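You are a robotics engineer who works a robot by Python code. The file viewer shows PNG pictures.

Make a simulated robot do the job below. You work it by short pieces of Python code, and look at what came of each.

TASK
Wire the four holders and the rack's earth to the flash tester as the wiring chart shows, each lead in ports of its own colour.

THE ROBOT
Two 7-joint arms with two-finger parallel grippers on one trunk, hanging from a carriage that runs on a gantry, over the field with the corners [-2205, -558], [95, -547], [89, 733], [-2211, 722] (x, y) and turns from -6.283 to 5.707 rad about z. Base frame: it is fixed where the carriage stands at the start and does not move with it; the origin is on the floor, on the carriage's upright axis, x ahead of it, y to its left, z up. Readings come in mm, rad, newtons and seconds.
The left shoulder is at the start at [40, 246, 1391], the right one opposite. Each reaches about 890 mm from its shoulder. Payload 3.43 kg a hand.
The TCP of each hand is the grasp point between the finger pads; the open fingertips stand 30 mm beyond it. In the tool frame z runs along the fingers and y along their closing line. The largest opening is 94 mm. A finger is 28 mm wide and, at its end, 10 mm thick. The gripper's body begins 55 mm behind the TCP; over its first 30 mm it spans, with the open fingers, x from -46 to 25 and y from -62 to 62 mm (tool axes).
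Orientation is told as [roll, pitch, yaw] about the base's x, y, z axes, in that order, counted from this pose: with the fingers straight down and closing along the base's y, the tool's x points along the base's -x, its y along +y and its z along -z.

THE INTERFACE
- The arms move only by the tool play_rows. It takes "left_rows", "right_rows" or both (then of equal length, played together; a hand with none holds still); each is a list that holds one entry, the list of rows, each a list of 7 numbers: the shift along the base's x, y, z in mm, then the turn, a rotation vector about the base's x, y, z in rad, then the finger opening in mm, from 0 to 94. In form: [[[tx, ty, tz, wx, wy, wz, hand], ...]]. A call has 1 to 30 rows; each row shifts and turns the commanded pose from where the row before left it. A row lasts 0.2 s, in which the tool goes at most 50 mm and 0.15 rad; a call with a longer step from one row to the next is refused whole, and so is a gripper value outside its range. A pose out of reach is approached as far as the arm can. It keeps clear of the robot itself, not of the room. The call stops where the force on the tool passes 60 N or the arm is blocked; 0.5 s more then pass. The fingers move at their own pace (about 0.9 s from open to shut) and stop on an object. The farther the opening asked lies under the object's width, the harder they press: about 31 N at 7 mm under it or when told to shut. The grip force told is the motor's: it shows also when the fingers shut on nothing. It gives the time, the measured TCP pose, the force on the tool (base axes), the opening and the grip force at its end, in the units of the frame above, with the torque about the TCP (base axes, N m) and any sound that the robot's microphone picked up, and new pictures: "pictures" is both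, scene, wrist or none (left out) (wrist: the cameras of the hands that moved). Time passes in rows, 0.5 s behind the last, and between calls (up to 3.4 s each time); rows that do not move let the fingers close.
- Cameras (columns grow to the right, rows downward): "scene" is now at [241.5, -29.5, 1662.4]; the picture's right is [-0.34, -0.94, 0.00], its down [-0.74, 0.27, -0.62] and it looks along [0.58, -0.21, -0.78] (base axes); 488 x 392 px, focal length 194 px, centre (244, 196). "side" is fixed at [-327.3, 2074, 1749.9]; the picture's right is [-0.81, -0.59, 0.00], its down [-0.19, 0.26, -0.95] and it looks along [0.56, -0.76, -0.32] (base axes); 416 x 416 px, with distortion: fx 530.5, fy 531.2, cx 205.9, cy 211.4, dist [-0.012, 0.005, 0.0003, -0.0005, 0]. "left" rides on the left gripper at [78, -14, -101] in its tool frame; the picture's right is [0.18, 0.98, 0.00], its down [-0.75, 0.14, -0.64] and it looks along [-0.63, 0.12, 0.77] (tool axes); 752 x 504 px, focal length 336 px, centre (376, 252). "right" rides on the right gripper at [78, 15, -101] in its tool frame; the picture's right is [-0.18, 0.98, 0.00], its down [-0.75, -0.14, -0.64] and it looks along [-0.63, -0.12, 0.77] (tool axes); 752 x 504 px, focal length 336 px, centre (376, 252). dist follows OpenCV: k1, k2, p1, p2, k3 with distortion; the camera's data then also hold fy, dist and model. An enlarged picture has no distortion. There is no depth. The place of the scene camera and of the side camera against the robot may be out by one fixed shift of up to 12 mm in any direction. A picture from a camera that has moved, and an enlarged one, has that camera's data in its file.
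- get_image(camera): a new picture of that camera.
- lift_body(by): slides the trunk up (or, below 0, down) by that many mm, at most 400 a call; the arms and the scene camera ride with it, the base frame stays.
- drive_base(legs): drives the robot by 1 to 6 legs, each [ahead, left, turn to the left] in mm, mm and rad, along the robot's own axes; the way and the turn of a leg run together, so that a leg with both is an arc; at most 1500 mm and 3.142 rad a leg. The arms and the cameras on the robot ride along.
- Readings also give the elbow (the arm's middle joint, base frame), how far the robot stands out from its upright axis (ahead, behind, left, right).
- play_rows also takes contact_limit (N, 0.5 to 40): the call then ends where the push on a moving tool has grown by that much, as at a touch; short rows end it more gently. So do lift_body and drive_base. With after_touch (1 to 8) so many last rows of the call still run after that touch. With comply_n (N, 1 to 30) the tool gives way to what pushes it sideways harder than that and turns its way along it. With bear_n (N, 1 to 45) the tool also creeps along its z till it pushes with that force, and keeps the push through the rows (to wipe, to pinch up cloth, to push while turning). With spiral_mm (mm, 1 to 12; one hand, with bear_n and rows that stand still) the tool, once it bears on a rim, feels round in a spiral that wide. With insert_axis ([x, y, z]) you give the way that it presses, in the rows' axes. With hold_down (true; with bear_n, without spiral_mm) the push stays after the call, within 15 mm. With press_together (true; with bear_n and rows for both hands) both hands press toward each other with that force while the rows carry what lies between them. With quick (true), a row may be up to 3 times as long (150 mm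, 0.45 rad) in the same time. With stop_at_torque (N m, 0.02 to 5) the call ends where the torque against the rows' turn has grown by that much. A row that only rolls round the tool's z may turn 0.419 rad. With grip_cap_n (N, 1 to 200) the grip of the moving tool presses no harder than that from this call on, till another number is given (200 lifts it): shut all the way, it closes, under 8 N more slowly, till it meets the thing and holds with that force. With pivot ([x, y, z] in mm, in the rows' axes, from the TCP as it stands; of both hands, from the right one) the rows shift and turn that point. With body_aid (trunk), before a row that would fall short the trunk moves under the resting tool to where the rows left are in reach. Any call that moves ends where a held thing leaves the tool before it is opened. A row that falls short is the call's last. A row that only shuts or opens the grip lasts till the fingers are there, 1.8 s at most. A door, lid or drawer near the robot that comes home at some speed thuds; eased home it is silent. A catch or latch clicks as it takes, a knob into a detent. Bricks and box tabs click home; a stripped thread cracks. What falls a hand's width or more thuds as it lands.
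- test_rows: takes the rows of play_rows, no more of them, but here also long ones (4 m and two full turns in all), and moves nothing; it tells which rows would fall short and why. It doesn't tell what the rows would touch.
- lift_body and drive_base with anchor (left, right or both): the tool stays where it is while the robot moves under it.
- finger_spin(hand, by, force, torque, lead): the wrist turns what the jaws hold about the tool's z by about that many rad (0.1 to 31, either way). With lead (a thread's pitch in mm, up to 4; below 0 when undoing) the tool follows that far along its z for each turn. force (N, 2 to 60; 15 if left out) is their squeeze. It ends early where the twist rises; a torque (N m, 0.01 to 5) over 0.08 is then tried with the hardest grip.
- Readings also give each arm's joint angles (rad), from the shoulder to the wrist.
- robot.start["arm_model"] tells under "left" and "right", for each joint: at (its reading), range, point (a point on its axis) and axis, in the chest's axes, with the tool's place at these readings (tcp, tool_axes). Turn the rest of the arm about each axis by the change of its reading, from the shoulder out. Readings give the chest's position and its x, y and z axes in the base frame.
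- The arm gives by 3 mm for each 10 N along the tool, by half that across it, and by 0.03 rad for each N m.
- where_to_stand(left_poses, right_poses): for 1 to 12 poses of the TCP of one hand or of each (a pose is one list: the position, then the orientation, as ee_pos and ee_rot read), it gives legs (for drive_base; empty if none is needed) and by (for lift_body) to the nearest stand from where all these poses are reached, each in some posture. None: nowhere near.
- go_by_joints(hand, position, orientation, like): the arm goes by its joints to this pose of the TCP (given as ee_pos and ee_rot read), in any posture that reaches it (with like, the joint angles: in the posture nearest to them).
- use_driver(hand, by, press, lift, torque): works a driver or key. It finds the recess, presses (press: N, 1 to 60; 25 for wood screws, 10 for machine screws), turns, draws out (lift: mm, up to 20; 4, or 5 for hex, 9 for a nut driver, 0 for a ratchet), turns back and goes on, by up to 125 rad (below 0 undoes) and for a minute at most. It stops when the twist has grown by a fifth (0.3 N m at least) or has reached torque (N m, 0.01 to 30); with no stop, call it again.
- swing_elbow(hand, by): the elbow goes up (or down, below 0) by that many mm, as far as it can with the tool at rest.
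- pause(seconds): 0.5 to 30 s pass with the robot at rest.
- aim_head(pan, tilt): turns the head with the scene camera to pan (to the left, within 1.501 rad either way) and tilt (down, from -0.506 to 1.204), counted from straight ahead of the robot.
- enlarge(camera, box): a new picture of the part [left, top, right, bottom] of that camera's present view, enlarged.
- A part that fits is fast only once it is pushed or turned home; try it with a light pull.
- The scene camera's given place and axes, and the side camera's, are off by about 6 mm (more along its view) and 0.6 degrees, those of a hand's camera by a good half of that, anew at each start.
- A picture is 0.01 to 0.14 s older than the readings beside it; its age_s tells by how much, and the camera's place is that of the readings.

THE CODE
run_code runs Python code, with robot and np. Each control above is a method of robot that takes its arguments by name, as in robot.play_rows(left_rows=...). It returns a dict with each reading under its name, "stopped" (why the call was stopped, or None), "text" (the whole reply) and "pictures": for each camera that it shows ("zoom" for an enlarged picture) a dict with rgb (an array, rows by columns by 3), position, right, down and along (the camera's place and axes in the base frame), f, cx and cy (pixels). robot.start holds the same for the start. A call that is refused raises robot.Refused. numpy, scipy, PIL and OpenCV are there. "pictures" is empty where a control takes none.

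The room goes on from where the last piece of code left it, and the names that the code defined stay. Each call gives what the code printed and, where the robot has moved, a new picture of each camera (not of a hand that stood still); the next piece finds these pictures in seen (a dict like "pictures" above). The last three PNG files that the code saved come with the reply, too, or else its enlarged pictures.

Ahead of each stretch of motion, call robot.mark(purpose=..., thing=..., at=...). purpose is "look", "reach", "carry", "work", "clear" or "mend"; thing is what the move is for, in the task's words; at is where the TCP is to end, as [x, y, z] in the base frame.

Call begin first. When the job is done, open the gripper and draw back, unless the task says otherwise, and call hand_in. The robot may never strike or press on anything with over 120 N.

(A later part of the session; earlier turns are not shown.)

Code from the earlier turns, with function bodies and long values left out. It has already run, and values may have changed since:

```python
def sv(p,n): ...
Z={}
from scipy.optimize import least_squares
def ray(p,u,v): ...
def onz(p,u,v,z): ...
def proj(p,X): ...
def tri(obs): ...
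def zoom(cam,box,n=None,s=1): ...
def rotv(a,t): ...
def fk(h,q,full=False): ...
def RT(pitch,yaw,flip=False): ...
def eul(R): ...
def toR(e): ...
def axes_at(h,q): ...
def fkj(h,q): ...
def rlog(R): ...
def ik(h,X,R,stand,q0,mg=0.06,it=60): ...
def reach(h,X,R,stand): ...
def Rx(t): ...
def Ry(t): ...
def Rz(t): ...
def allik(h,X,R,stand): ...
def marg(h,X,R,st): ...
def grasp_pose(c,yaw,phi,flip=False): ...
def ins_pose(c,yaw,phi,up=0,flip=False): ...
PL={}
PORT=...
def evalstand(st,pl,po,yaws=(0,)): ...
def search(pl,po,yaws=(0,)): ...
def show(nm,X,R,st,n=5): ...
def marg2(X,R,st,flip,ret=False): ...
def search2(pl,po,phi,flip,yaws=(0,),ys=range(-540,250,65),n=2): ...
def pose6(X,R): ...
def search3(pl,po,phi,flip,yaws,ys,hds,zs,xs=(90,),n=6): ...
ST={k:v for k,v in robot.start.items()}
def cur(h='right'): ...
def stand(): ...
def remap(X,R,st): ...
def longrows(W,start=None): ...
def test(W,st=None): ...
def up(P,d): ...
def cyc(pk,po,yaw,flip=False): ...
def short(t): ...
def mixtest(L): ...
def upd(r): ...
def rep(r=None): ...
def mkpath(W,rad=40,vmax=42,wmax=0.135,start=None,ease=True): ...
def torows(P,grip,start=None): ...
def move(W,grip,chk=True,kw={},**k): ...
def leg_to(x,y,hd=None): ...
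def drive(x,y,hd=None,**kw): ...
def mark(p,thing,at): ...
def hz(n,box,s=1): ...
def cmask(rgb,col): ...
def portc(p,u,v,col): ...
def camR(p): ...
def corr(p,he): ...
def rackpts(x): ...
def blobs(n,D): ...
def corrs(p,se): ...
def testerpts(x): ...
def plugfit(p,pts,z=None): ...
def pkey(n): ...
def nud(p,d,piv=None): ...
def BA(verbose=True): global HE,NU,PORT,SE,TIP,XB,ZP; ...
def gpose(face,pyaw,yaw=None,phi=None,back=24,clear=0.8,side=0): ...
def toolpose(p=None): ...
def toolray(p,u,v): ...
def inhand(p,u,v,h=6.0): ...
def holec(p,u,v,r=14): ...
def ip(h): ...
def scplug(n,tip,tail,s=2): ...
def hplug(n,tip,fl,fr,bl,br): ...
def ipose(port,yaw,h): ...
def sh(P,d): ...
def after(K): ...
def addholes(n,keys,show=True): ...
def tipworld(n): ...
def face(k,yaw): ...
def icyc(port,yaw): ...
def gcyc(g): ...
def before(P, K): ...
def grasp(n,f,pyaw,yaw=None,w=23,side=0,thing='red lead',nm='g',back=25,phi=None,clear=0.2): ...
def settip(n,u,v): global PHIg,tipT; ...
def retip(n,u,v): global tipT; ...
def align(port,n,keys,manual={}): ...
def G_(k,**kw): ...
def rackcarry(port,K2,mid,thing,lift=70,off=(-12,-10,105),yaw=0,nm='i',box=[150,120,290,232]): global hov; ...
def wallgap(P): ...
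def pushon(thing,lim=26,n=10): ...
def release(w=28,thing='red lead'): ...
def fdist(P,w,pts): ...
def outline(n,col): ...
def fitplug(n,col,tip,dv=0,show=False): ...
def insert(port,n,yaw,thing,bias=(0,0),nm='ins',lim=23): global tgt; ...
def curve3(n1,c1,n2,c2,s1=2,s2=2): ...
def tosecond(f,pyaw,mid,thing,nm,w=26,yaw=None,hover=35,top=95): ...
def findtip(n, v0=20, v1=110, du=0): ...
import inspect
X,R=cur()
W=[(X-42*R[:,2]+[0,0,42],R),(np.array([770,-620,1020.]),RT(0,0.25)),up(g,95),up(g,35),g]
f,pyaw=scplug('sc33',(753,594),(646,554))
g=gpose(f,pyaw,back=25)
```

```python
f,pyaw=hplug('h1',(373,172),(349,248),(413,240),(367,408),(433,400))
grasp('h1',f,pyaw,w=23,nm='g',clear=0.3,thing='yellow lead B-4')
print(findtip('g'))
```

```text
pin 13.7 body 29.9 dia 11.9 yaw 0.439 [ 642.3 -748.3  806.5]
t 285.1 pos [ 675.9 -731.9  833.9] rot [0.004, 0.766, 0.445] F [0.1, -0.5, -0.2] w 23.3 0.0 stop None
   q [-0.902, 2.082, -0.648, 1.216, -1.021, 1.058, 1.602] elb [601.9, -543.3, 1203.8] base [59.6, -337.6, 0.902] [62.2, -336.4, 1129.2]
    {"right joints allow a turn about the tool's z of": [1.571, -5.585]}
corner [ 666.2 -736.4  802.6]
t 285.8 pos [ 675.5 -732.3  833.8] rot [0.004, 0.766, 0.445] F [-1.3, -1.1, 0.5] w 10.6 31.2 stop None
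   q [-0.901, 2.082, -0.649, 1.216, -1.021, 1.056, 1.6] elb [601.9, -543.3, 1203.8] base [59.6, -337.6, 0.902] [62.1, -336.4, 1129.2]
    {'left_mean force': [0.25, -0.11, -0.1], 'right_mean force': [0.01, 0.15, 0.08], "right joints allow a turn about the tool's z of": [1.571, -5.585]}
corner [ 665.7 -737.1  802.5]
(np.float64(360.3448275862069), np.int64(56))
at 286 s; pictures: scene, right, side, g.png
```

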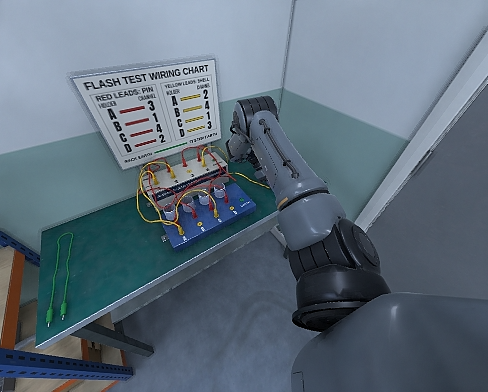

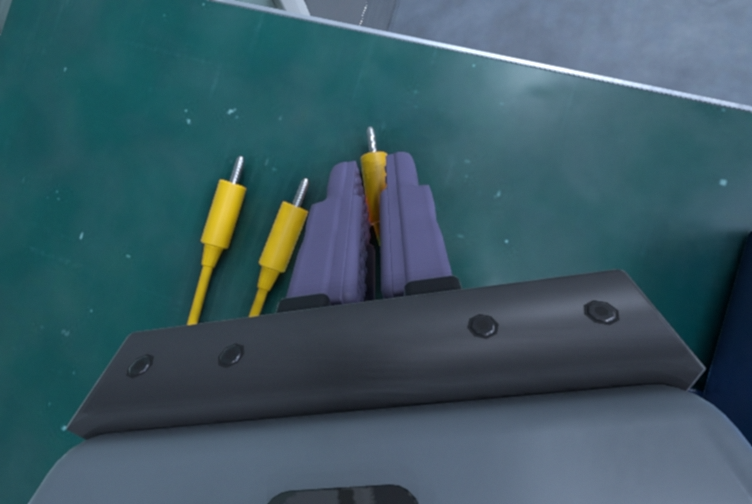

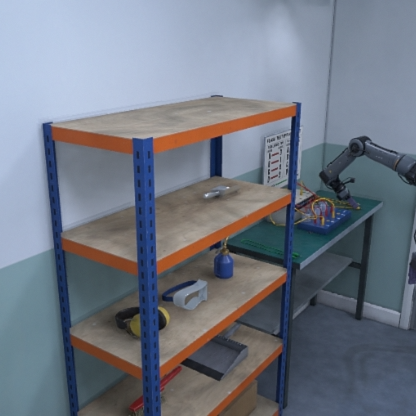

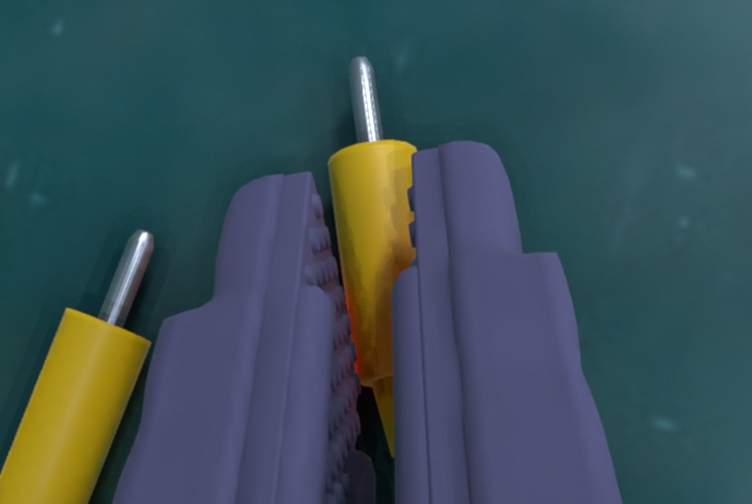

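```python
settip('g',*findtip('g'))
zoom('scene',[125,135,275,255],'sc34',2)
for K2 in ([-100,-130,1131,0.9],[-100,-180,1131,0.9],[-100,-150,1131,0.8]):
    hov=ipose(PORT['yB'],0,14)
    pre=before(sh(hov,(-12,-10,125)),K2)
    X,R=cur()
    print(K2,pre[0],eul(pre[1]),mixtest([(p,stand()) for p in [(X+[5,0,70],R),pre]]+[(p,K2) for p in [hov,up(hov,-38),sh(hov,[-32,0,20])]]))
```

```text
tipT [17.6  0.5 54.9] h 4.0 phi 0.767
[-100, -130, 1131, 0.9] [ 791.4 -583.1 1023. ] [ 0.  -0.8  0. ] ok
[-100, -180, 1131, 0.9] [ 791.3 -533.1 1023. ] [ 0.  -0.8  0. ] ok
[-100, -150, 1131, 0.8] [ 810.3 -489.1 1023. ] [ 0.  -0.8  0.1] ok
at 286 s; pictures: scene, side, sc34.png
```

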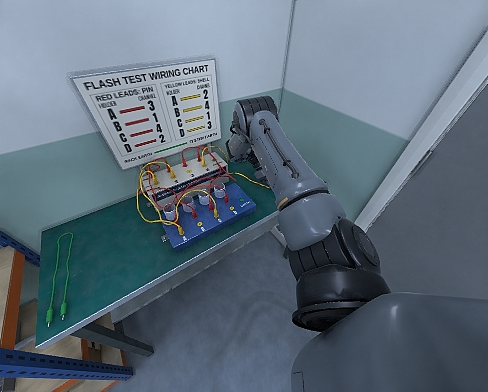

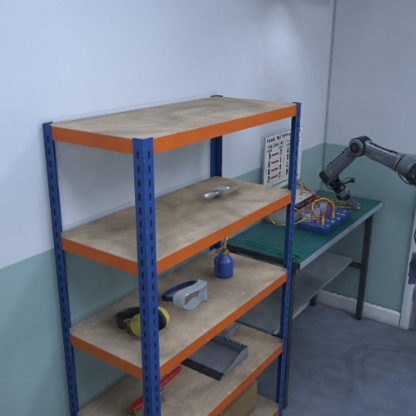

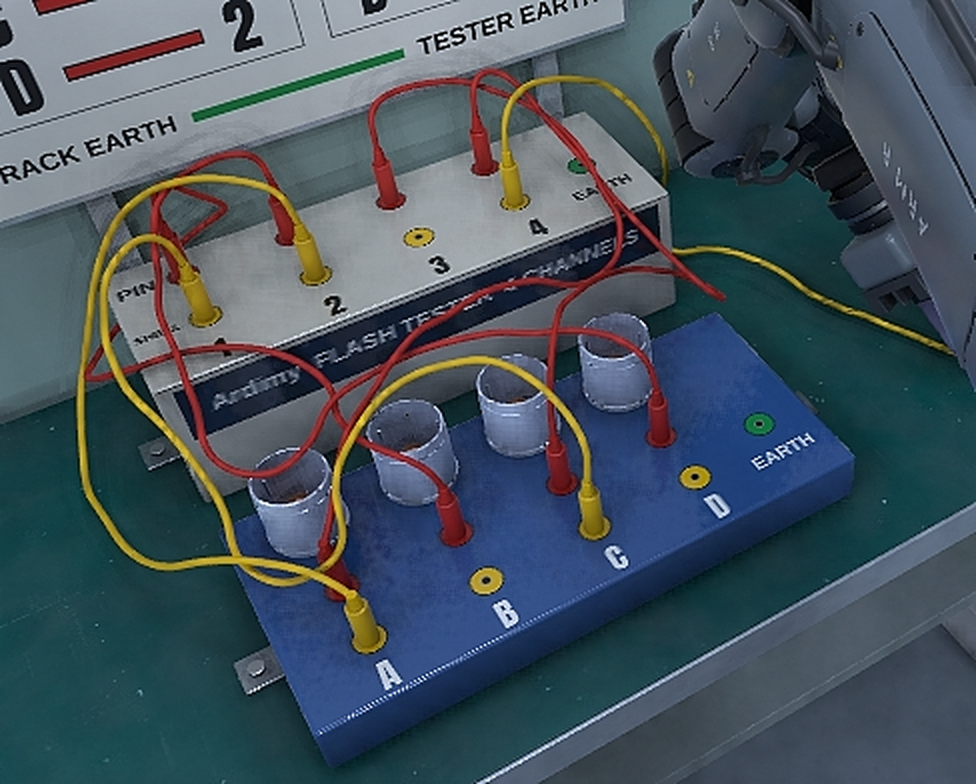

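```python
zoom('side',[292,175,362,245],'sd5',2)
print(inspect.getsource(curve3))
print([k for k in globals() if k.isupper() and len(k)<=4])
print(list(Z.keys())[-30:])
```

```text
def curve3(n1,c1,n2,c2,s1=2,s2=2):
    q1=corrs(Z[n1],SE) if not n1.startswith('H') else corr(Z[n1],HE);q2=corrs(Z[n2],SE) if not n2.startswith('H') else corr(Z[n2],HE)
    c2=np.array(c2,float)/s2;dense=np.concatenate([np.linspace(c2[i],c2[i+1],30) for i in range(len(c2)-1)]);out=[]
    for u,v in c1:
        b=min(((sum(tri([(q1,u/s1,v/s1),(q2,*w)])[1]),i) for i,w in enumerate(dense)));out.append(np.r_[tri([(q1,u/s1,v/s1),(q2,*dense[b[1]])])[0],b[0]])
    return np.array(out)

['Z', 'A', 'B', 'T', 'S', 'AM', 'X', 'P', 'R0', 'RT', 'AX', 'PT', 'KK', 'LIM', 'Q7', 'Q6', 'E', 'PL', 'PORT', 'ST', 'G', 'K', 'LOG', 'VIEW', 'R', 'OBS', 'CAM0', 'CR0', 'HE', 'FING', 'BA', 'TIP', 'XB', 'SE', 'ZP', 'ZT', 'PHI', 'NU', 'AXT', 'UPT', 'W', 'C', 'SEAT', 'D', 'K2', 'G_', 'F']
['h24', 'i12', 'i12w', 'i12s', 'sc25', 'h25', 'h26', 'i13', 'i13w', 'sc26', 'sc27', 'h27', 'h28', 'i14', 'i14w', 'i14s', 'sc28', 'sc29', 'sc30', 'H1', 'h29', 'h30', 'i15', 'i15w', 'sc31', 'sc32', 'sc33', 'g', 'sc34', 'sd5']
at 286 s; pictures: sd5.png
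```

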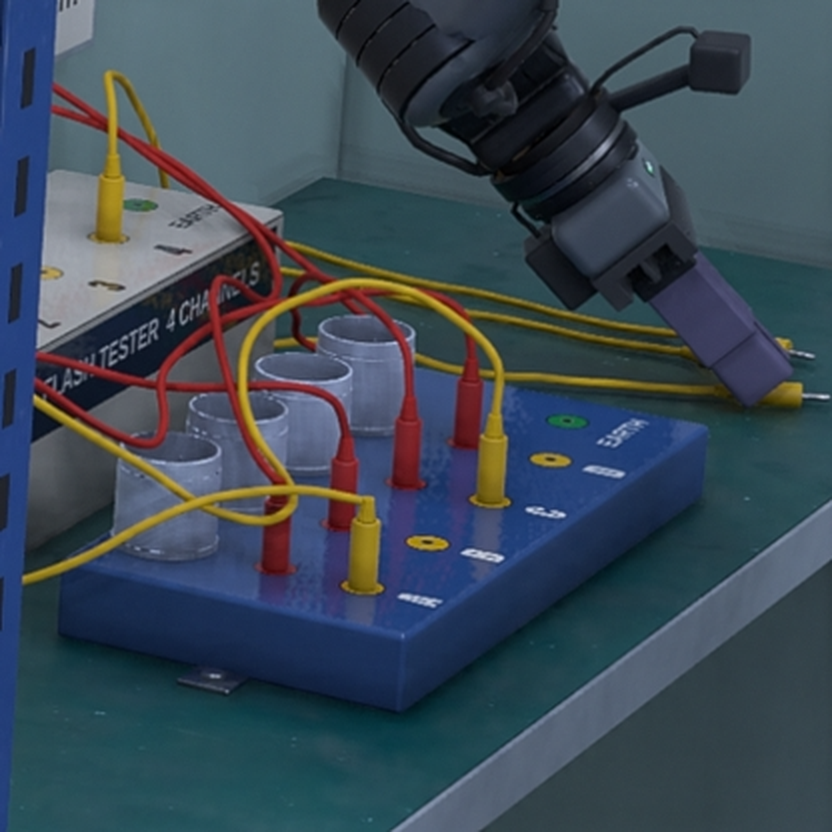

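```python
def pinh(p):
    return p
def fitcam(n,obs,s=2,base=None):
    p0=Z[n] if base is None else base
    def f(nu):
        p=nud(p0,nu);return np.r_[np.concatenate([(proj(p,PORT[k])-np.array(uv)/s) for k,uv in obs.items()]),nu/[1,1,1,8,8,8]*0.3]
    r=least_squares(f,np.zeros(6));print(np.round(r.fun[:-6],2),np.round(r.x,2));return nud(p0,r.x)
qs=fitcam('sd5',{'yB':(427,543),'yD':(550,460),'gE':(566,421),'gT':(137,205),'yA':(363,588),'rA':(276,569),'y4':(108,238)})
qc=fitcam('sc34',{'yB':(486,581),'yD':(694,477),'gE':(759,424),'y3':(418,237)},base=corrs(Z['sc34'],SE))
def curve(q1,c1,q2,c2,s1=2,s2=2):
    c2=np.array(c2,float)/s2;dense=np.concatenate([np.linspace(c2[i],c2[i+1],30) for i in range(len(c2)-1)]);out=[]
    for u,v in c1:
        b=min(((sum(tri([(q1,u/s1,v/s1),(q2,*w)])[1]),i) for i,w in enumerate(dense)));out.append(np.r_[tri([(q1,u/s1,v/s1),(q2,*dense[b[1]])])[0],b[0]])
    return np.array(out)
c1=[(588,470),(575,425),(545,388),(500,365),(460,360),(410,375),(370,405),(345,450),(338,490),(342,530),(325,565)]
c2=[(497,420),(499,370),(485,338),(450,310),(400,287),(350,283),(300,297),(262,322),(245,360),(243,410),(262,450),(290,485),(290,508),(265,522)]
print(curve(qc,c1,qs,c2))
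```

```text
[ 0.3  0.   0.5  0.2  0.9  0.5 -0.2  0.5 -0.4 -0.6 -0.5 -0.6 -0.6  0.1] [ 0.5  0.2  1.3 -2.4  1.3 -6.5]
[-0.1 -0.1  0.3  0.1 -0.2 -0.  -0.   0.1] [ 0.2 -0.2 -0.1  0.1  1.7 -0.8]
[[ 670.  -438.   882.2    0.2]
 [ 680.7 -438.6  909.1    0.2]
 [ 792.3 -465.5  828.1    0.2]
 [ 725.6 -418.6  928.7    0.2]
 [ 745.2 -403.1  924.8    0. ]
 [ 755.  -377.   918.4    1.4]
 [ 719.6 -345.7  944.3    0. ]
 [ 680.2 -321.9  961.1    0. ]
 [ 655.9 -310.1  963.5    0.2]
 [ 636.1 -303.6  959.8    0.2]
 [ 621.9 -290.4  959.2    0. ]]
at 286 s; pictures: none, as the robot has not moved
```

```python
def dens(c,step=4):
    c=np.array(c,float);d=np.r_[0,np.cumsum(np.linalg.norm(np.diff(c,axis=0),axis=1))];t=np.arange(0,d[-1],step)
    from scipy.interpolate import CubicSpline
    return CubicSpline(d,c)(t)
def curvedp(q1,c1,q2,c2,s1=2,s2=2,lam=0.02):
    a=dens(c1,14)/s1;b=dens(c2,4)/s2
    PP=np.zeros((len(a),len(b),3));EE=np.zeros((len(a),len(b)))
    for i,u in enumerate(a):
        for j,w in enumerate(b):
            t=tri([(q1,*u),(q2,*w)]);PP[i,j]=t[0];EE[i,j]=sum(t[1])
    C=EE[0]**2+np.arange(len(b))*0.5;bk=[]
    for i in range(1,len(a)):
        D=((PP[i][:,None]-PP[i-1][None])**2).sum(-1)*lam+C[None];D[np.triu_indices(len(b),1)]=1e9
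        bk.append(D.argmin(1));C=D.min(1)+EE[i]**2
    j=int(C.argmin());js=[j]
    for k in bk[::-1]: j=k[j];js.append(j)
    js=js[::-1];return np.array([np.r_[PP[i,j],EE[i,j]] for i,j in enumerate(js)])
c1=[(590,485),(586,450),(575,422),(545,386),(500,364),(460,360),(410,375),(370,405),(345,450),(338,490),(342,530),(325,567),(290,583),(255,573)]
c2=[(496,420),(499,370),(485,338),(450,310),(400,287),(350,283),(300,297),(262,322),(245,360),(243,410),(262,450),(290,485),(290,508),(265,522),(225,516),(190,497)]
print(curvedp(qc,c1,qs,c2)[::2])
```

```text
[[ 669.2 -437.2  871.7    1.2]
 [ 670.4 -439.1  891.8    0.4]
 [ 677.7 -439.5  906.3    0.8]
 [ 689.8 -438.2  915.5    0.6]
 [ 703.2 -433.9  922.4    0.2]
 [ 715.7 -426.3  927.7    0.4]
 [ 728.4 -416.6  929.5    0.6]
 [ 740.1 -405.3  927.9    0.2]
 [ 750.1 -392.6  923.4    0.4]
 [ 751.5 -377.6  922.4    0.6]
 [ 749.7 -362.5  921.4    0. ]
 [ 749.4 -349.2  914.     0.4]
 [ 746.3 -337.4  905.     0.4]
 [ 740.6 -326.9  895.8    0.4]
 [ 732.1 -318.9  885.9    0. ]
 [ 720.2 -314.1  877.8    0.2]
 [ 707.8 -307.4  871.     0.4]
 [ 701.6 -295.8  864.6    0.2]
 [ 700.3 -281.9  864.     0.4]
 [ 707.6 -269.3  864.     0.6]]
at 286 s; pictures: none, as the robot has not moved
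```

```python
rackcarry('yB',[-100,-130,1131,0.9],[(np.array([715,-680,985.]),RT(0.05,0.25))],'yellow lead B-4',off=(-12,-10,115),nm='i16')
```

```text
[ 791.4 -583.1 1013. ] ok
t 289.3 pos [ 791.2 -581.8 1013.4] rot [0.007, -0.804, -0.008] F [-1.0, -0.2, -0.7] w 10.6 30.9 stop None
   q [0.838, 2.379, -1.138, 2.103, -0.661, -0.237, 2.424] elb [380.3, -738.6, 1291.9] base [59.6, -337.6, 0.902] [59.9, -336.4, 1130.8]
    {"right joints allow a turn about the tool's z of": [0.698, -5.585]}
t 291.5 pos [ 632.5 -379.3 1010.8] rot [0.006, -0.802, -0.012] F [-0.6, 0.1, 0.0] w 10.6 31.1 stop None
   q [0.838, 2.379, -1.138, 2.101, -0.661, -0.236, 2.421] elb [220.3, -535.0, 1289.5] base [-93.1, -132.4, 0.897] [-96.6, -129.8, 1130.4]
t 293.1 pos [ 642.2 -369.5  900.4] rot [-0.002, -0.809, 0.004] F [0.2, 0.5, -0.3] w 10.6 30.9 stop None
   q [0.836, 2.19, -1.41, 2.059, -0.414, -0.449, 2.321] elb [272.0, -532.9, 1252.9] base [-93.3, -132.1, 0.897] [-96.4, -130.0, 1130.5]
    {"right joints allow a turn about the tool's z of": [0.698, -5.934]}
at 293 s; pictures: scene, right, left, side, i16.png, i16w.png, i16s.png
```

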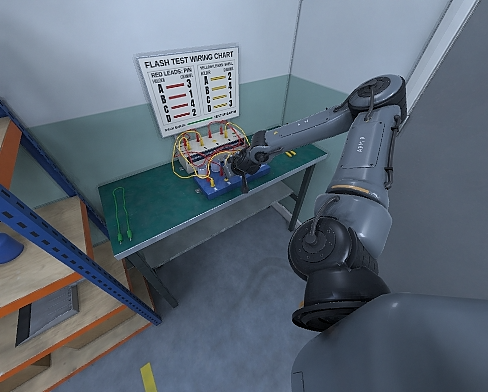

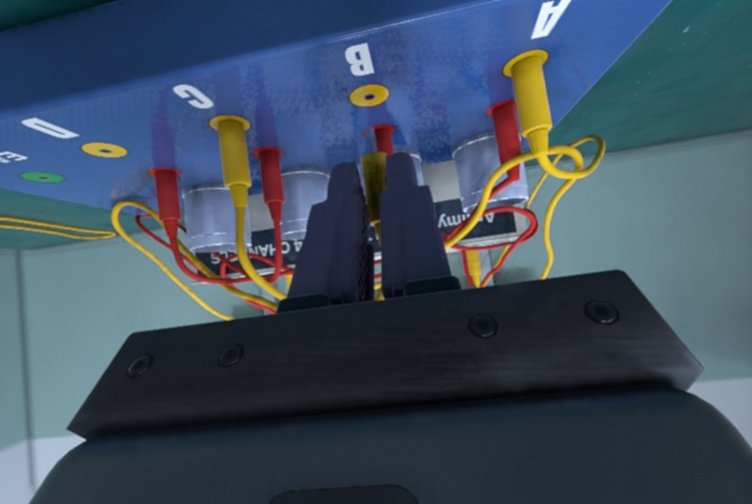

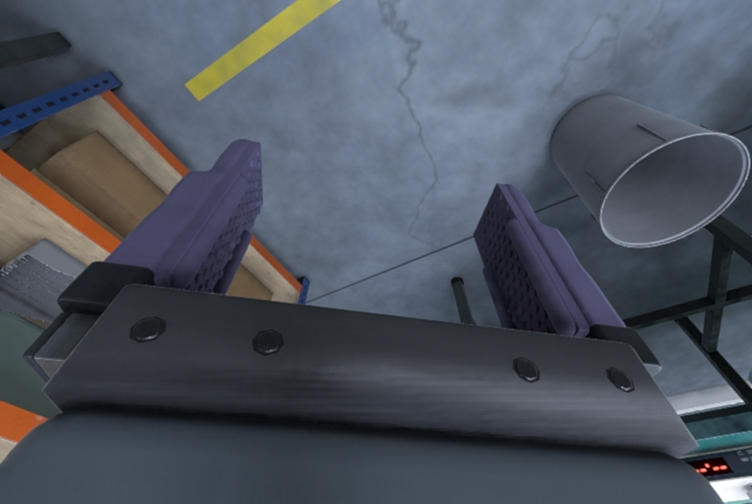

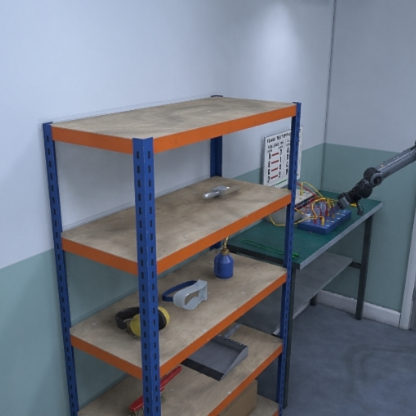

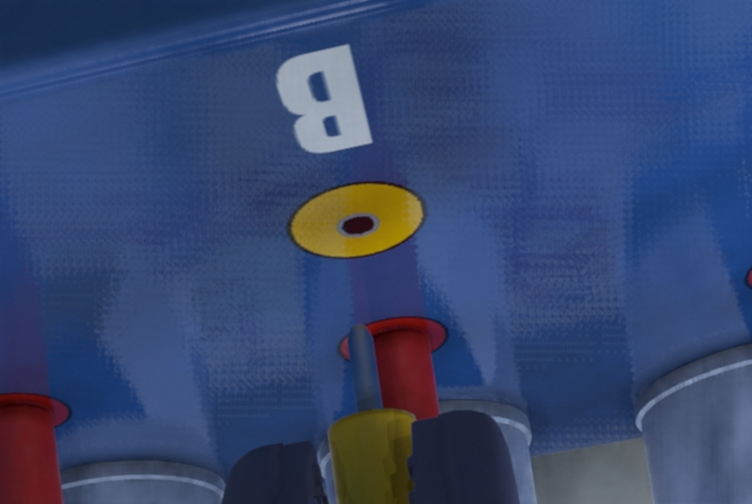

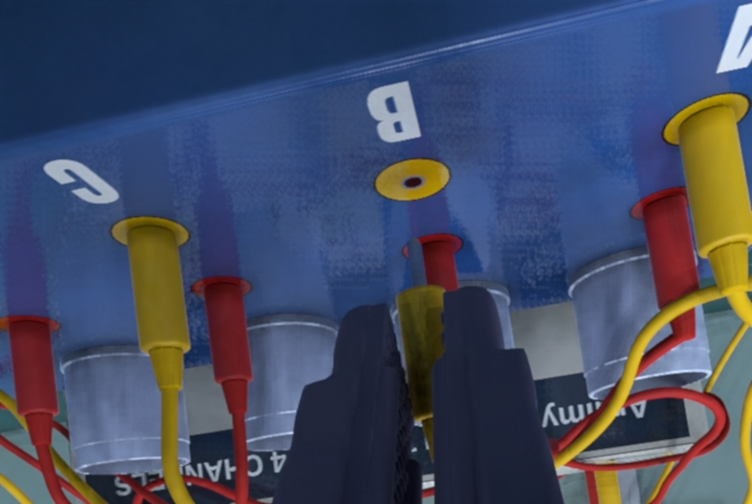

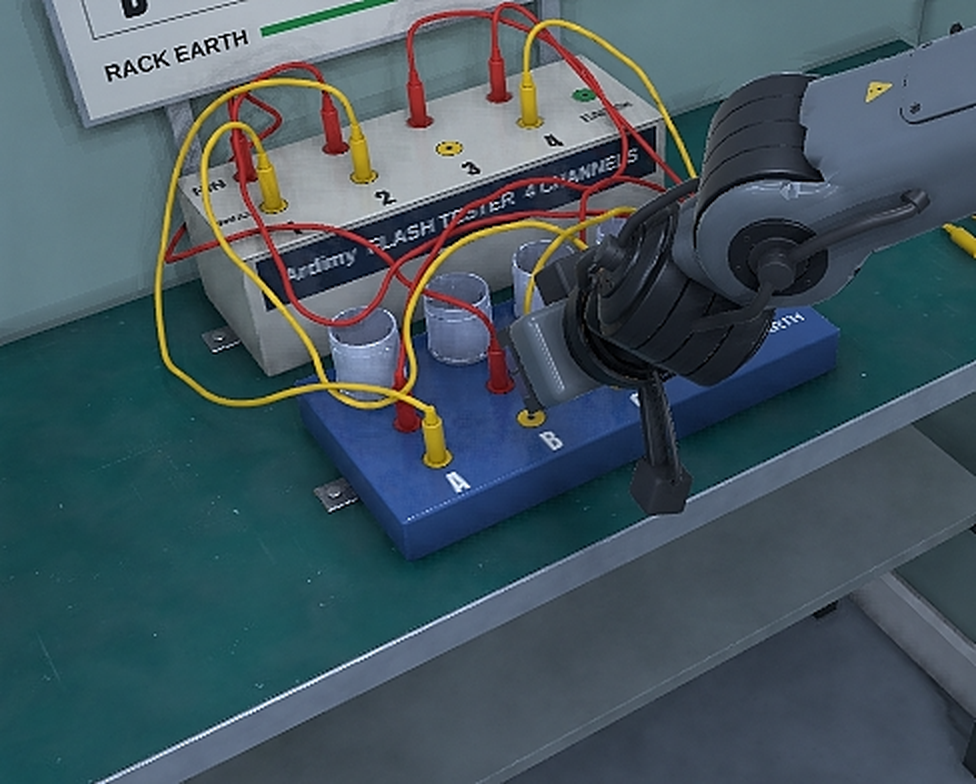

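```python
hz('i16x',[10,0,430,281])
retip('i16',359,323)
d=align('yB','i16x',['yB','yD','gE'])
d2=align('yB','i16w',['yB'])
```

```text
tip shift [0.2, -0.15, 0.2]
i16x yB [643.4 172.4] off mm [0.6 0.5]
i16x yD [170.4 269.3] off mm [0.8 0.6]
i16x gE [ 59.1 317.6] off mm [1.  0.7]
nu [-0.1 -0.4 -0.4 -0.   0.6 -0.5] res [-0. -0.  0. -0. -0. -0.] d [  0.1   1.6 -13.9]
i16w yB [412.4 181. ] off mm [0.6 0.5]
nu [-0.2 -0.4 -0.3 -0.2  0.6 -0.4] res [-0. -0.] d [  0.2   1.6 -13.9]
at 293 s; pictures: i16x.png
```

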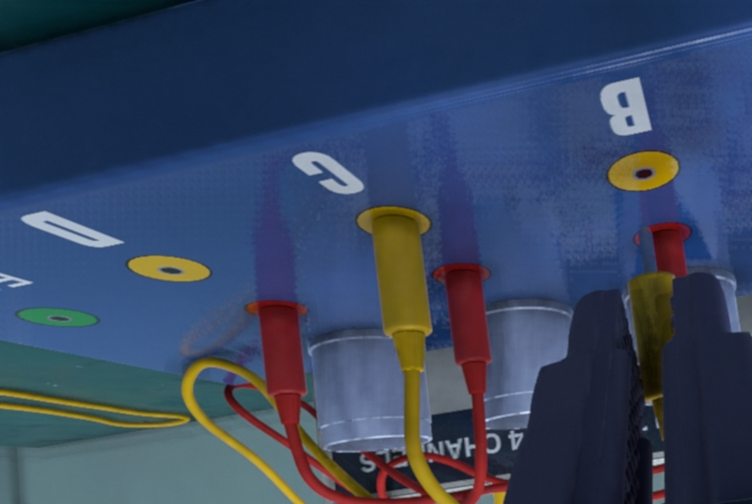

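```python
r=insert('yB','i16x',0,'yellow lead B-4')
```

```text
t 297.7 pos [ 642.5 -367.7  872.2] rot [0.009, -0.816, -0.006] F [1.7, -0.6, 0.8] w 10.6 30.7 stop stopped in row 20 (right hand): the force on the tool changed by as much as was asked; the commanded pose now lies on the row's line, as far along as the tool got
   q [0.829, 2.138, -1.489, 2.035, -0.314, -0.494, 2.292] elb [285.0, -531.2, 1234.5] base [-93.2, -132.1, 0.897] [-94.9, -130.4, 1130.0]
tip-port [  0.6   0.5 -14.1] heard snap
at 298 s; pictures: scene, right, side, ins.png
```

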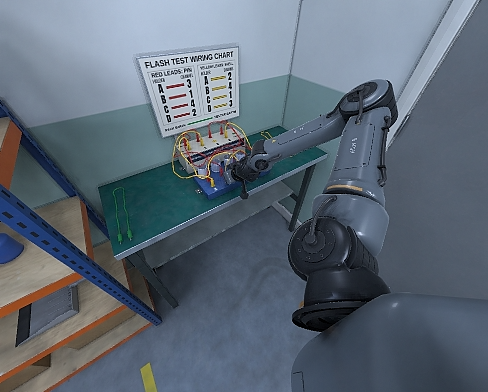

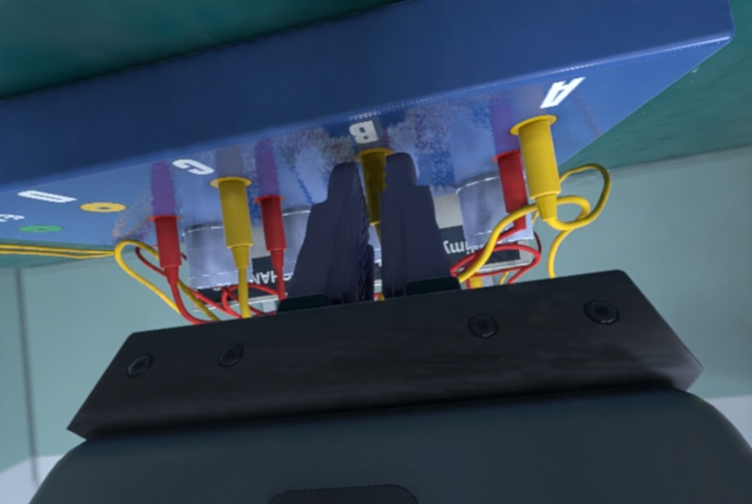

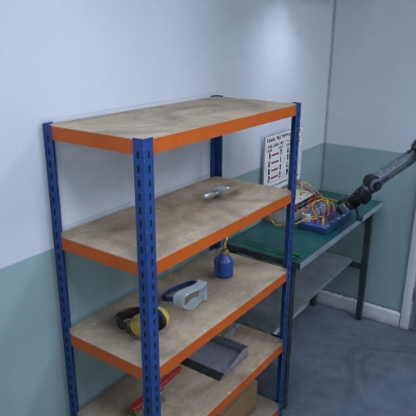

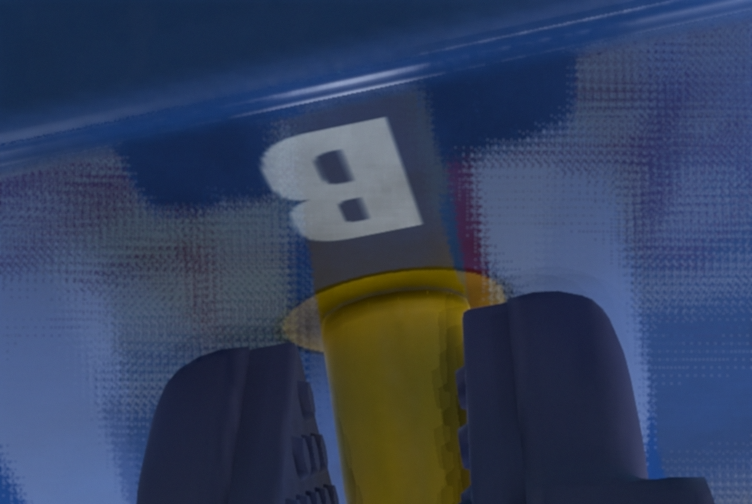

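```python
fa,ya=scplug('sc33',(739,527),(674,463));fb,yb=scplug('sc33',(806,497),(732,437));print(fa,ya,fb,yb,PL['Y4a'],PL['Y4b'])
ga=G_('Y4a');gb=G_('Y4b')
print(wallgap(ga),wallgap(gb))
X,R=cur()
for K in ([60,-340,1131,0.9],[60,-380,1131,0.9],[75,-400,1131,0.9],[85,-430,1131,0.9],[60,-380,1131,1.0],[80,-380,1131,1.0]):
    pre=before(up(ga,130),K)
    L=[((X-42*R[:,2]+[0,0,42],R),stand()),(pre,stand())]+[(p,K) for p in [up(ga,35),ga,up(ga,70),(np.array([760,-640,1020.]),RT(0,0))]+icyc('y3',0)+[(np.array([770,-620,1020.]),RT(0,0)),up(gb,95),gb]]
    print(K,pre[0],mixtest(L))
```

```text
[ 673.7 -775.8  806.5] -0.08027729528128398 [ 672.  -808.8  806.5] 0.005965977551356271 (array([ 673.9, -775.5,  806.5]), np.float64(-0.11257463449153537)) (array([ 671.3, -808.5,  806.5]), np.float64(-0.10523364276045338))
(np.float64(-849.8187177106338), np.float64(-849.3847189587447)) (np.float64(-881.9992275590116), np.float64(-881.114722085016))
[60, -340, 1131, 0.9] [ 553.3 -571.9  961.5] X[12|joint 1 ; 20.0]
[60, -380, 1131, 0.9] [ 553.4 -531.9  961.5] ok
[75, -400, 1131, 0.9] [ 538.5 -511.9  961.5] ok
[85, -430, 1131, 0.9] [ 528.5 -481.8  961.5] ok
[60, -380, 1131, 1.0] [ 510.1 -594.6  961.5] ok
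[80, -380, 1131, 1.0] [ 490.2 -592.6  961.5] ok
at 298 s; pictures: scene, side
```

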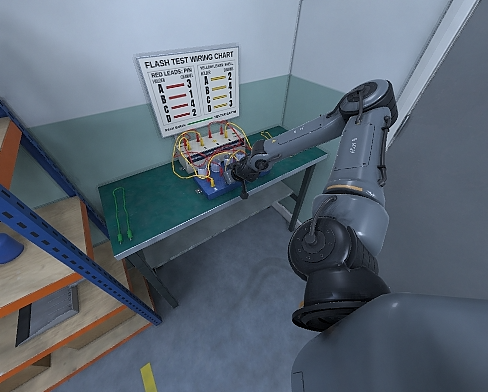

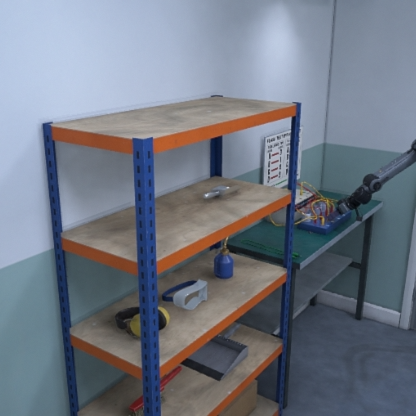

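```python
K=[65,-395,1131,0.9]
release(24,'yellow lead B-4');X,R=cur()
pre=before(up(ga,130),K)
W=[(X-42*R[:,2]+[0,0,42],R),pre]
t=mixtest([(p,stand()) for p in W]+[(p,K) for p in [up(ga,35),ga]]);print(t)
if t=='ok':
    mark('reach','yellow lead D-3',ga[0])
    move(W,24,rad=30)
    r=drive(K[0],K[1],K[3])
    if not r['stopped']:
        move([up(ga,60),up(ga,35)],24,rad=15,vmax=35)
        hz('h2',[270,100,490,270]);zoom('scene',[110,130,260,250],'sc35',2)
```

```text
ok
t 301.9 pos [ 545.7 -516.3  960.5] rot [0.003, 0.775, -0.119] F [0.2, 0.6, -0.1] w 24.6 0.1 stop None
   q [-0.909, 2.187, -1.031, 1.007, -0.799, 1.794, 1.895] elb [442.8, -319.4, 1224.4] base [-93.3, -132.1, 0.897] [-96.4, -130.3, 1130.4]
    {"right joints allow a turn about the tool's z of": [0.349, -6.109]}
t 304.3 pos [ 702.6 -775.3  959.2] rot [0.0, 0.772, -0.113] F [0.2, -0.7, 0.6] w 24.6 0.0 stop None
   q [-0.902, 2.189, -1.03, 1.014, -0.806, 1.785, 1.895] elb [596.3, -578.8, 1226.2] base [58.1, -387.9, 0.899] [59.9, -391.5, 1128.7]
t 305.6 pos [ 709.8 -778.4  866.9] rot [-0.001, 0.768, -0.112] F [-0.1, -1.0, 0.6] w 24.6 0.1 stop None
   q [-0.995, 2.035, -0.799, 0.941, -0.543, 1.641, 2.253] elb [596.5, -612.9, 1182.4] base [58.3, -388.2, 0.899] [58.8, -391.5, 1132.1]
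    {"right joints allow a turn about the tool's z of": [1.047, -6.109]}
at 306 s; pictures: scene, right, left, side, h2.png, sc35.png
```

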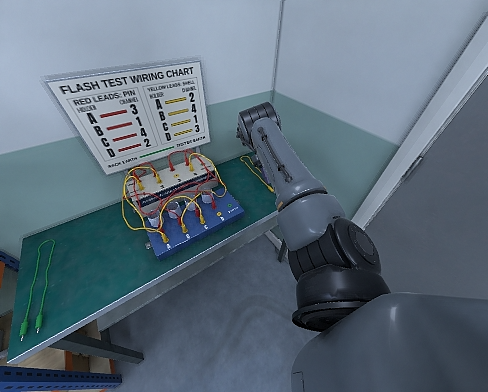

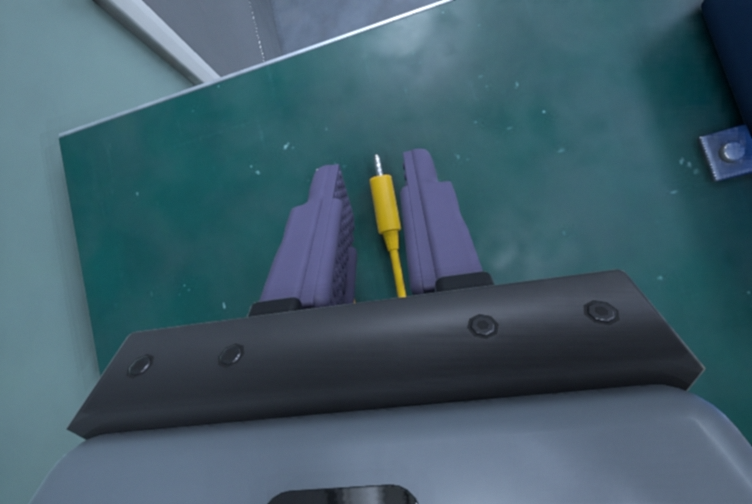

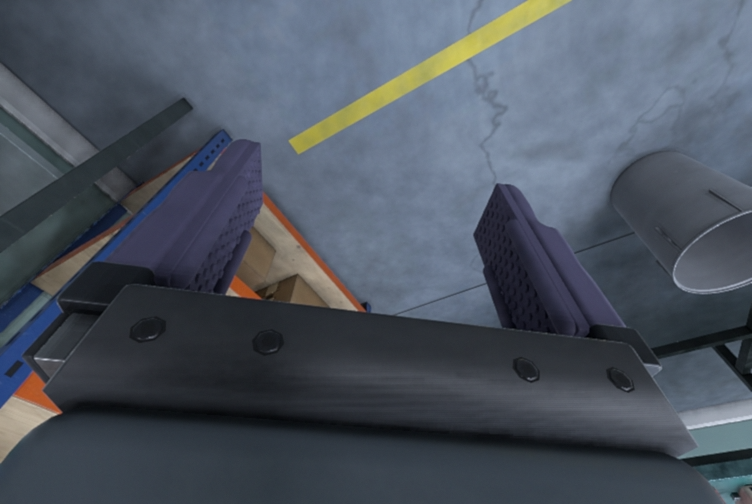

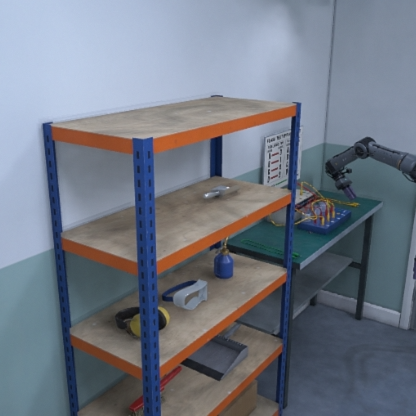

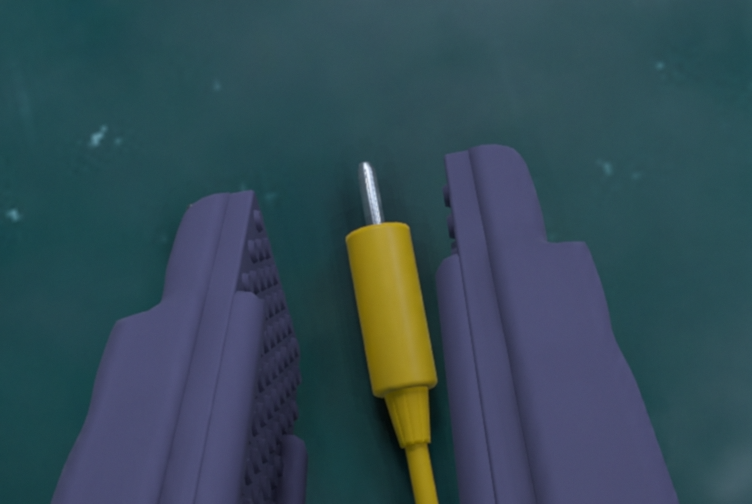

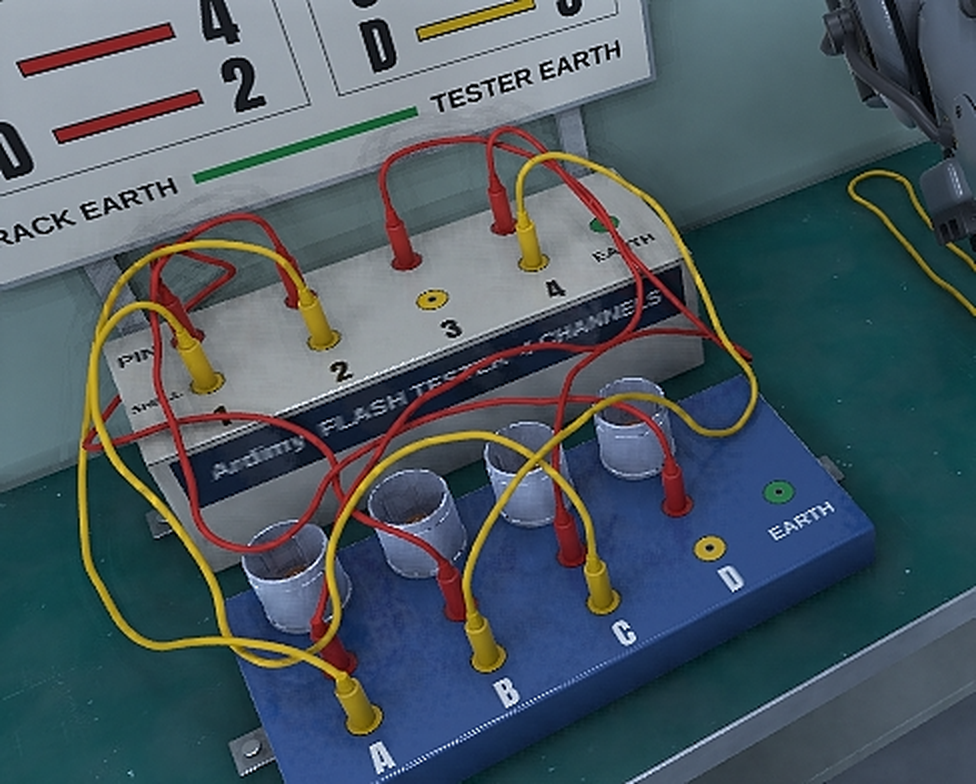

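```python
f,pyaw=hplug('h2',(365,161),(345,237),(409,226),(372,394),(438,383))
grasp('h2',f,pyaw,w=21.5,nm='g',clear=0.3,thing='yellow lead D-3')
print(findtip('g'))
```

```text
pin 13.6 body 29.8 dia 12.1 yaw -0.082 [ 672.9 -775.8  806.5]
t 307.8 pos [ 708.5 -778.4  832.5] rot [0.003, 0.771, -0.082] F [0.0, 0.7, 0.0] w 21.8 0.1 stop None
   q [-1.058, 2.004, -0.731, 0.939, -0.387, 1.587, 2.395] elb [597.4, -615.8, 1167.3] base [58.3, -388.2, 0.899] [59.4, -389.9, 1127.2]
    {"right joints allow a turn about the tool's z of": [0.698, -6.109]}
corner [ 697.7 -777.4  801.2]
t 308.6 pos [ 708.4 -778.6  832.4] rot [0.003, 0.771, -0.082] F [0.0, 0.4, 0.0] w 10.6 30.8 stop None
   q [-1.058, 2.004, -0.731, 0.939, -0.387, 1.587, 2.393] elb [599.2, -616.8, 1166.2] base [58.3, -388.2, 0.899] [59.4, -390.0, 1127.2]
    {'left_mean force': [-0.1, -0.07, 0.02], 'right_mean force': [-0.14, -0.04, -0.22], "right joints allow a turn about the tool's z of": [0.698, -6.109]}
corner [ 697.5 -777.3  801.1]
(np.float64(360.1010101010101), np.int64(67))
at 309 s; pictures: scene, right, side, g.png
```

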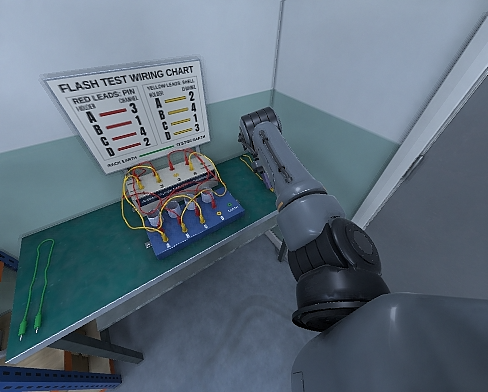

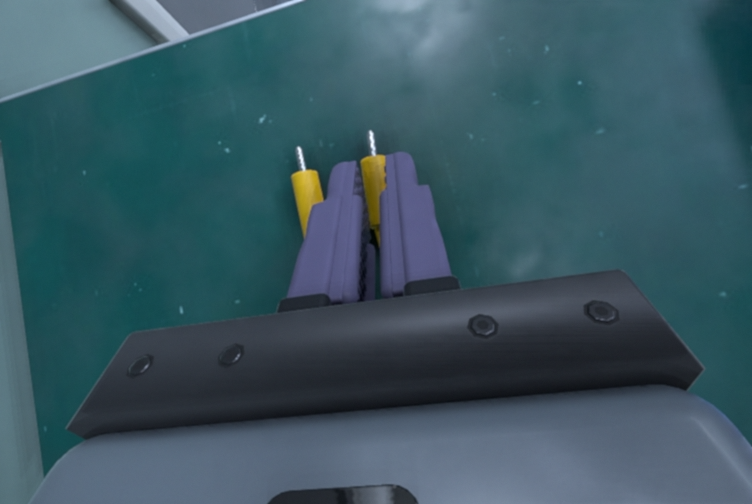

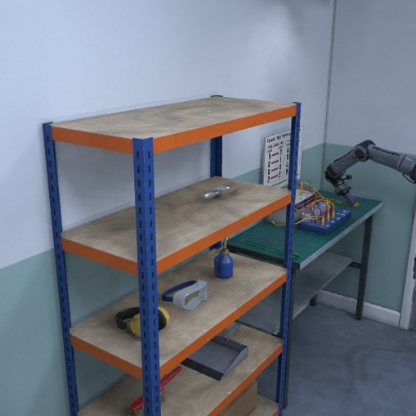

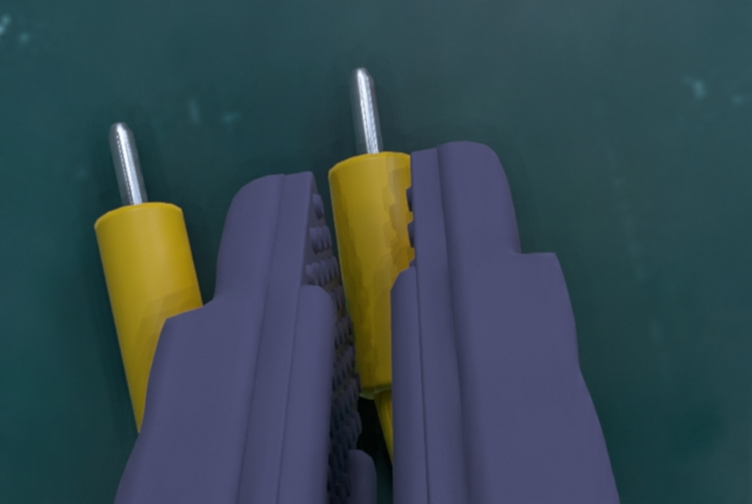

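```python
settip('g',*findtip('g'))
X,R=cur();hov=ipose(PORT['y3'],0,14)
W=[(X+[5,0,70],R),(np.array([770,-660,1020.]),RT(0,-0.03)),sh(hov,[-45,-45,85]),up(hov,28),hov]
t=test(W+[up(hov,-38)]);print(t)
if 'every' in t:
    mark('carry','yellow lead D-3',up(hov,-28)[0])
    move(W,0,rad=35)
    hz('i17',[300,30,450,180]);hz('i17w',[150,0,550,268]);zoom('scene',[130,130,290,258],'i17s',2)
```

```text
tipT [17.   0.3 52.6] h 5.4 phi 0.77
every row is in reach
t 312.4 pos [ 865.2 -435.2  963.1] rot [0.003, -0.803, -0.008] F [0.3, 1.0, 0.1] w 10.6 31.4 stop None
   q [-0.131, 2.025, -0.182, 1.841, -0.878, -0.417, 2.803] elb [544.6, -665.5, 1266.7] base [58.2, -388.3, 0.899] [58.0, -391.2, 1127.8]
    {"right joints allow a turn about the tool's z of": [0.524, -6.109]}
at 312 s; pictures: scene, right, side, i17.png, i17w.png, i17s.png
```

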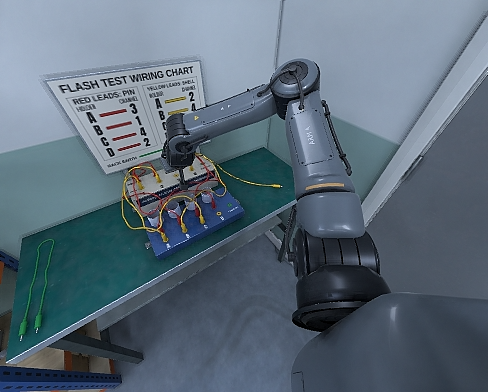

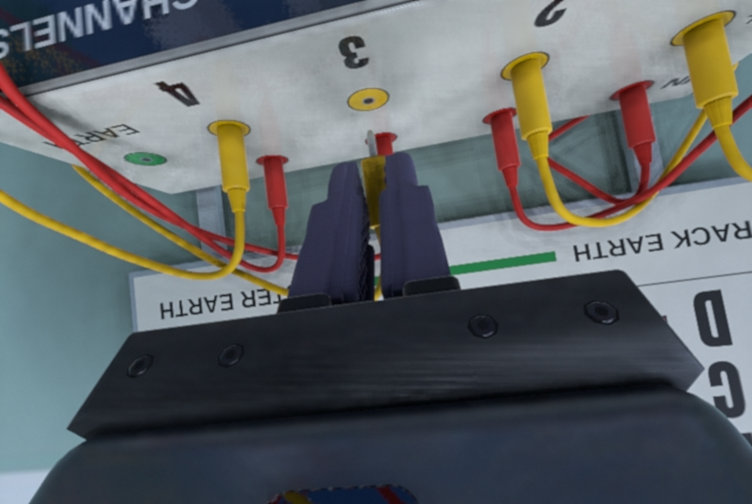

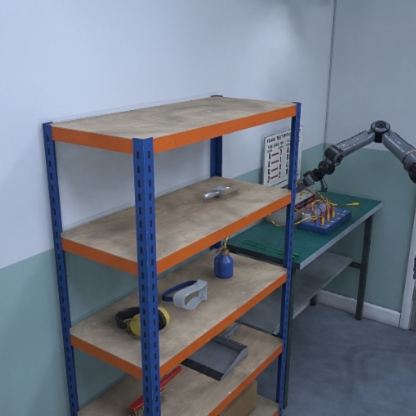

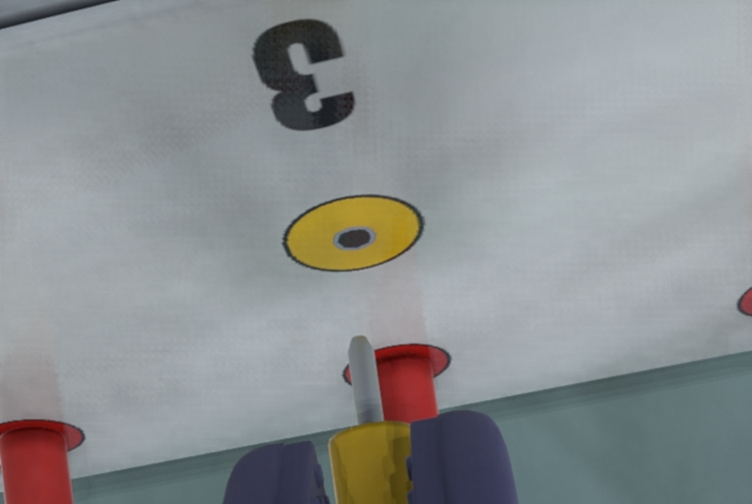

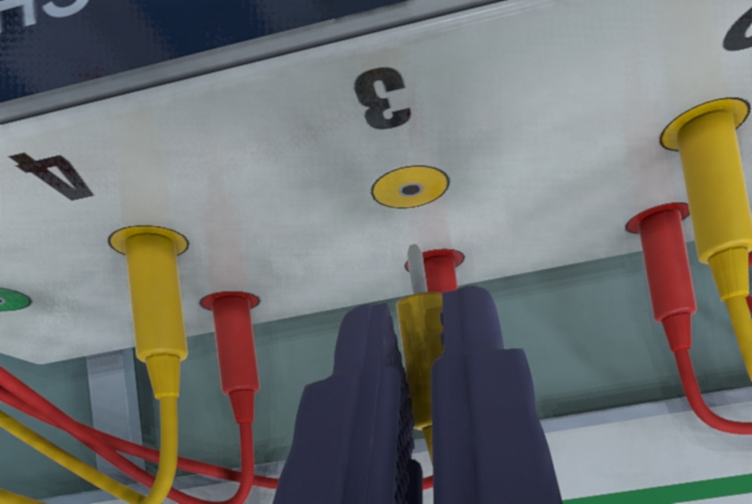

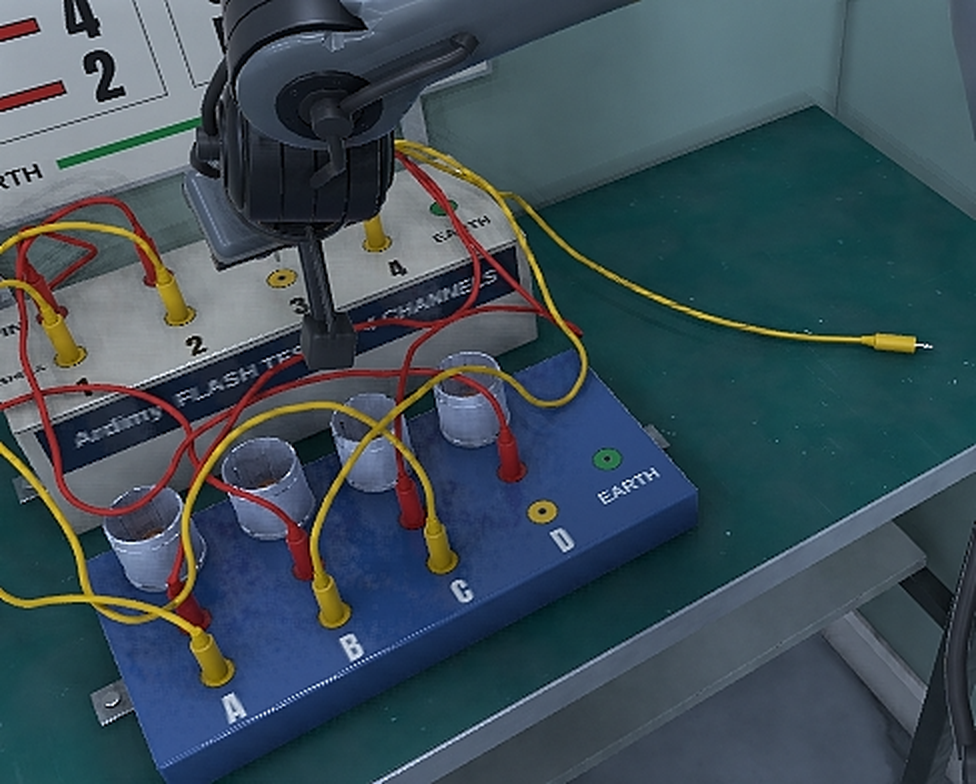

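```python
hz('i17x',[100,0,500,268])
retip('i17',359.5,335)
d=align('y3','i17x',['y3','gT'])
if np.linalg.norm(d[:2])<4 and abs(d[2]+14)<2.5:
    r=insert('y3','i17x',0,'yellow lead D-3')
    zoom('scene',[205,140,300,216],'sc36',2)
```

```text
tip shift [0.09, -0.06, 0.09]
i17x y3 [504.3 188.3] off mm [-0.4  0.4]
i17x gT [ 87.4 299.8] off mm [-0.2  0.6]
nu [-0.2  0.4 -0.1  0.7  0.4 -0. ] res [ 0.  0. -0. -0.] d [  1.2   1.  -14.3]
t 316.5 pos [ 867.7 -433.7  938.7] rot [-0.002, -0.824, 0.002] F [1.2, -0.8, 2.8] w 10.5 31.0 stop stopped in row 18 (right hand): the force on the tool changed by as much as was asked; the commanded pose now lies on the row's line, as far along as the tool got
   q [-0.159, 1.923, -0.141, 1.829, -0.887, -0.511, 2.744] elb [556.4, -675.4, 1235.1] base [58.3, -388.2, 0.899] [58.8, -391.5, 1128.3]
tip-port [ 2.3  0.5 -9.5] heard None
at 316 s; pictures: scene, right, side, i17x.png, ins.png, sc36.png
```

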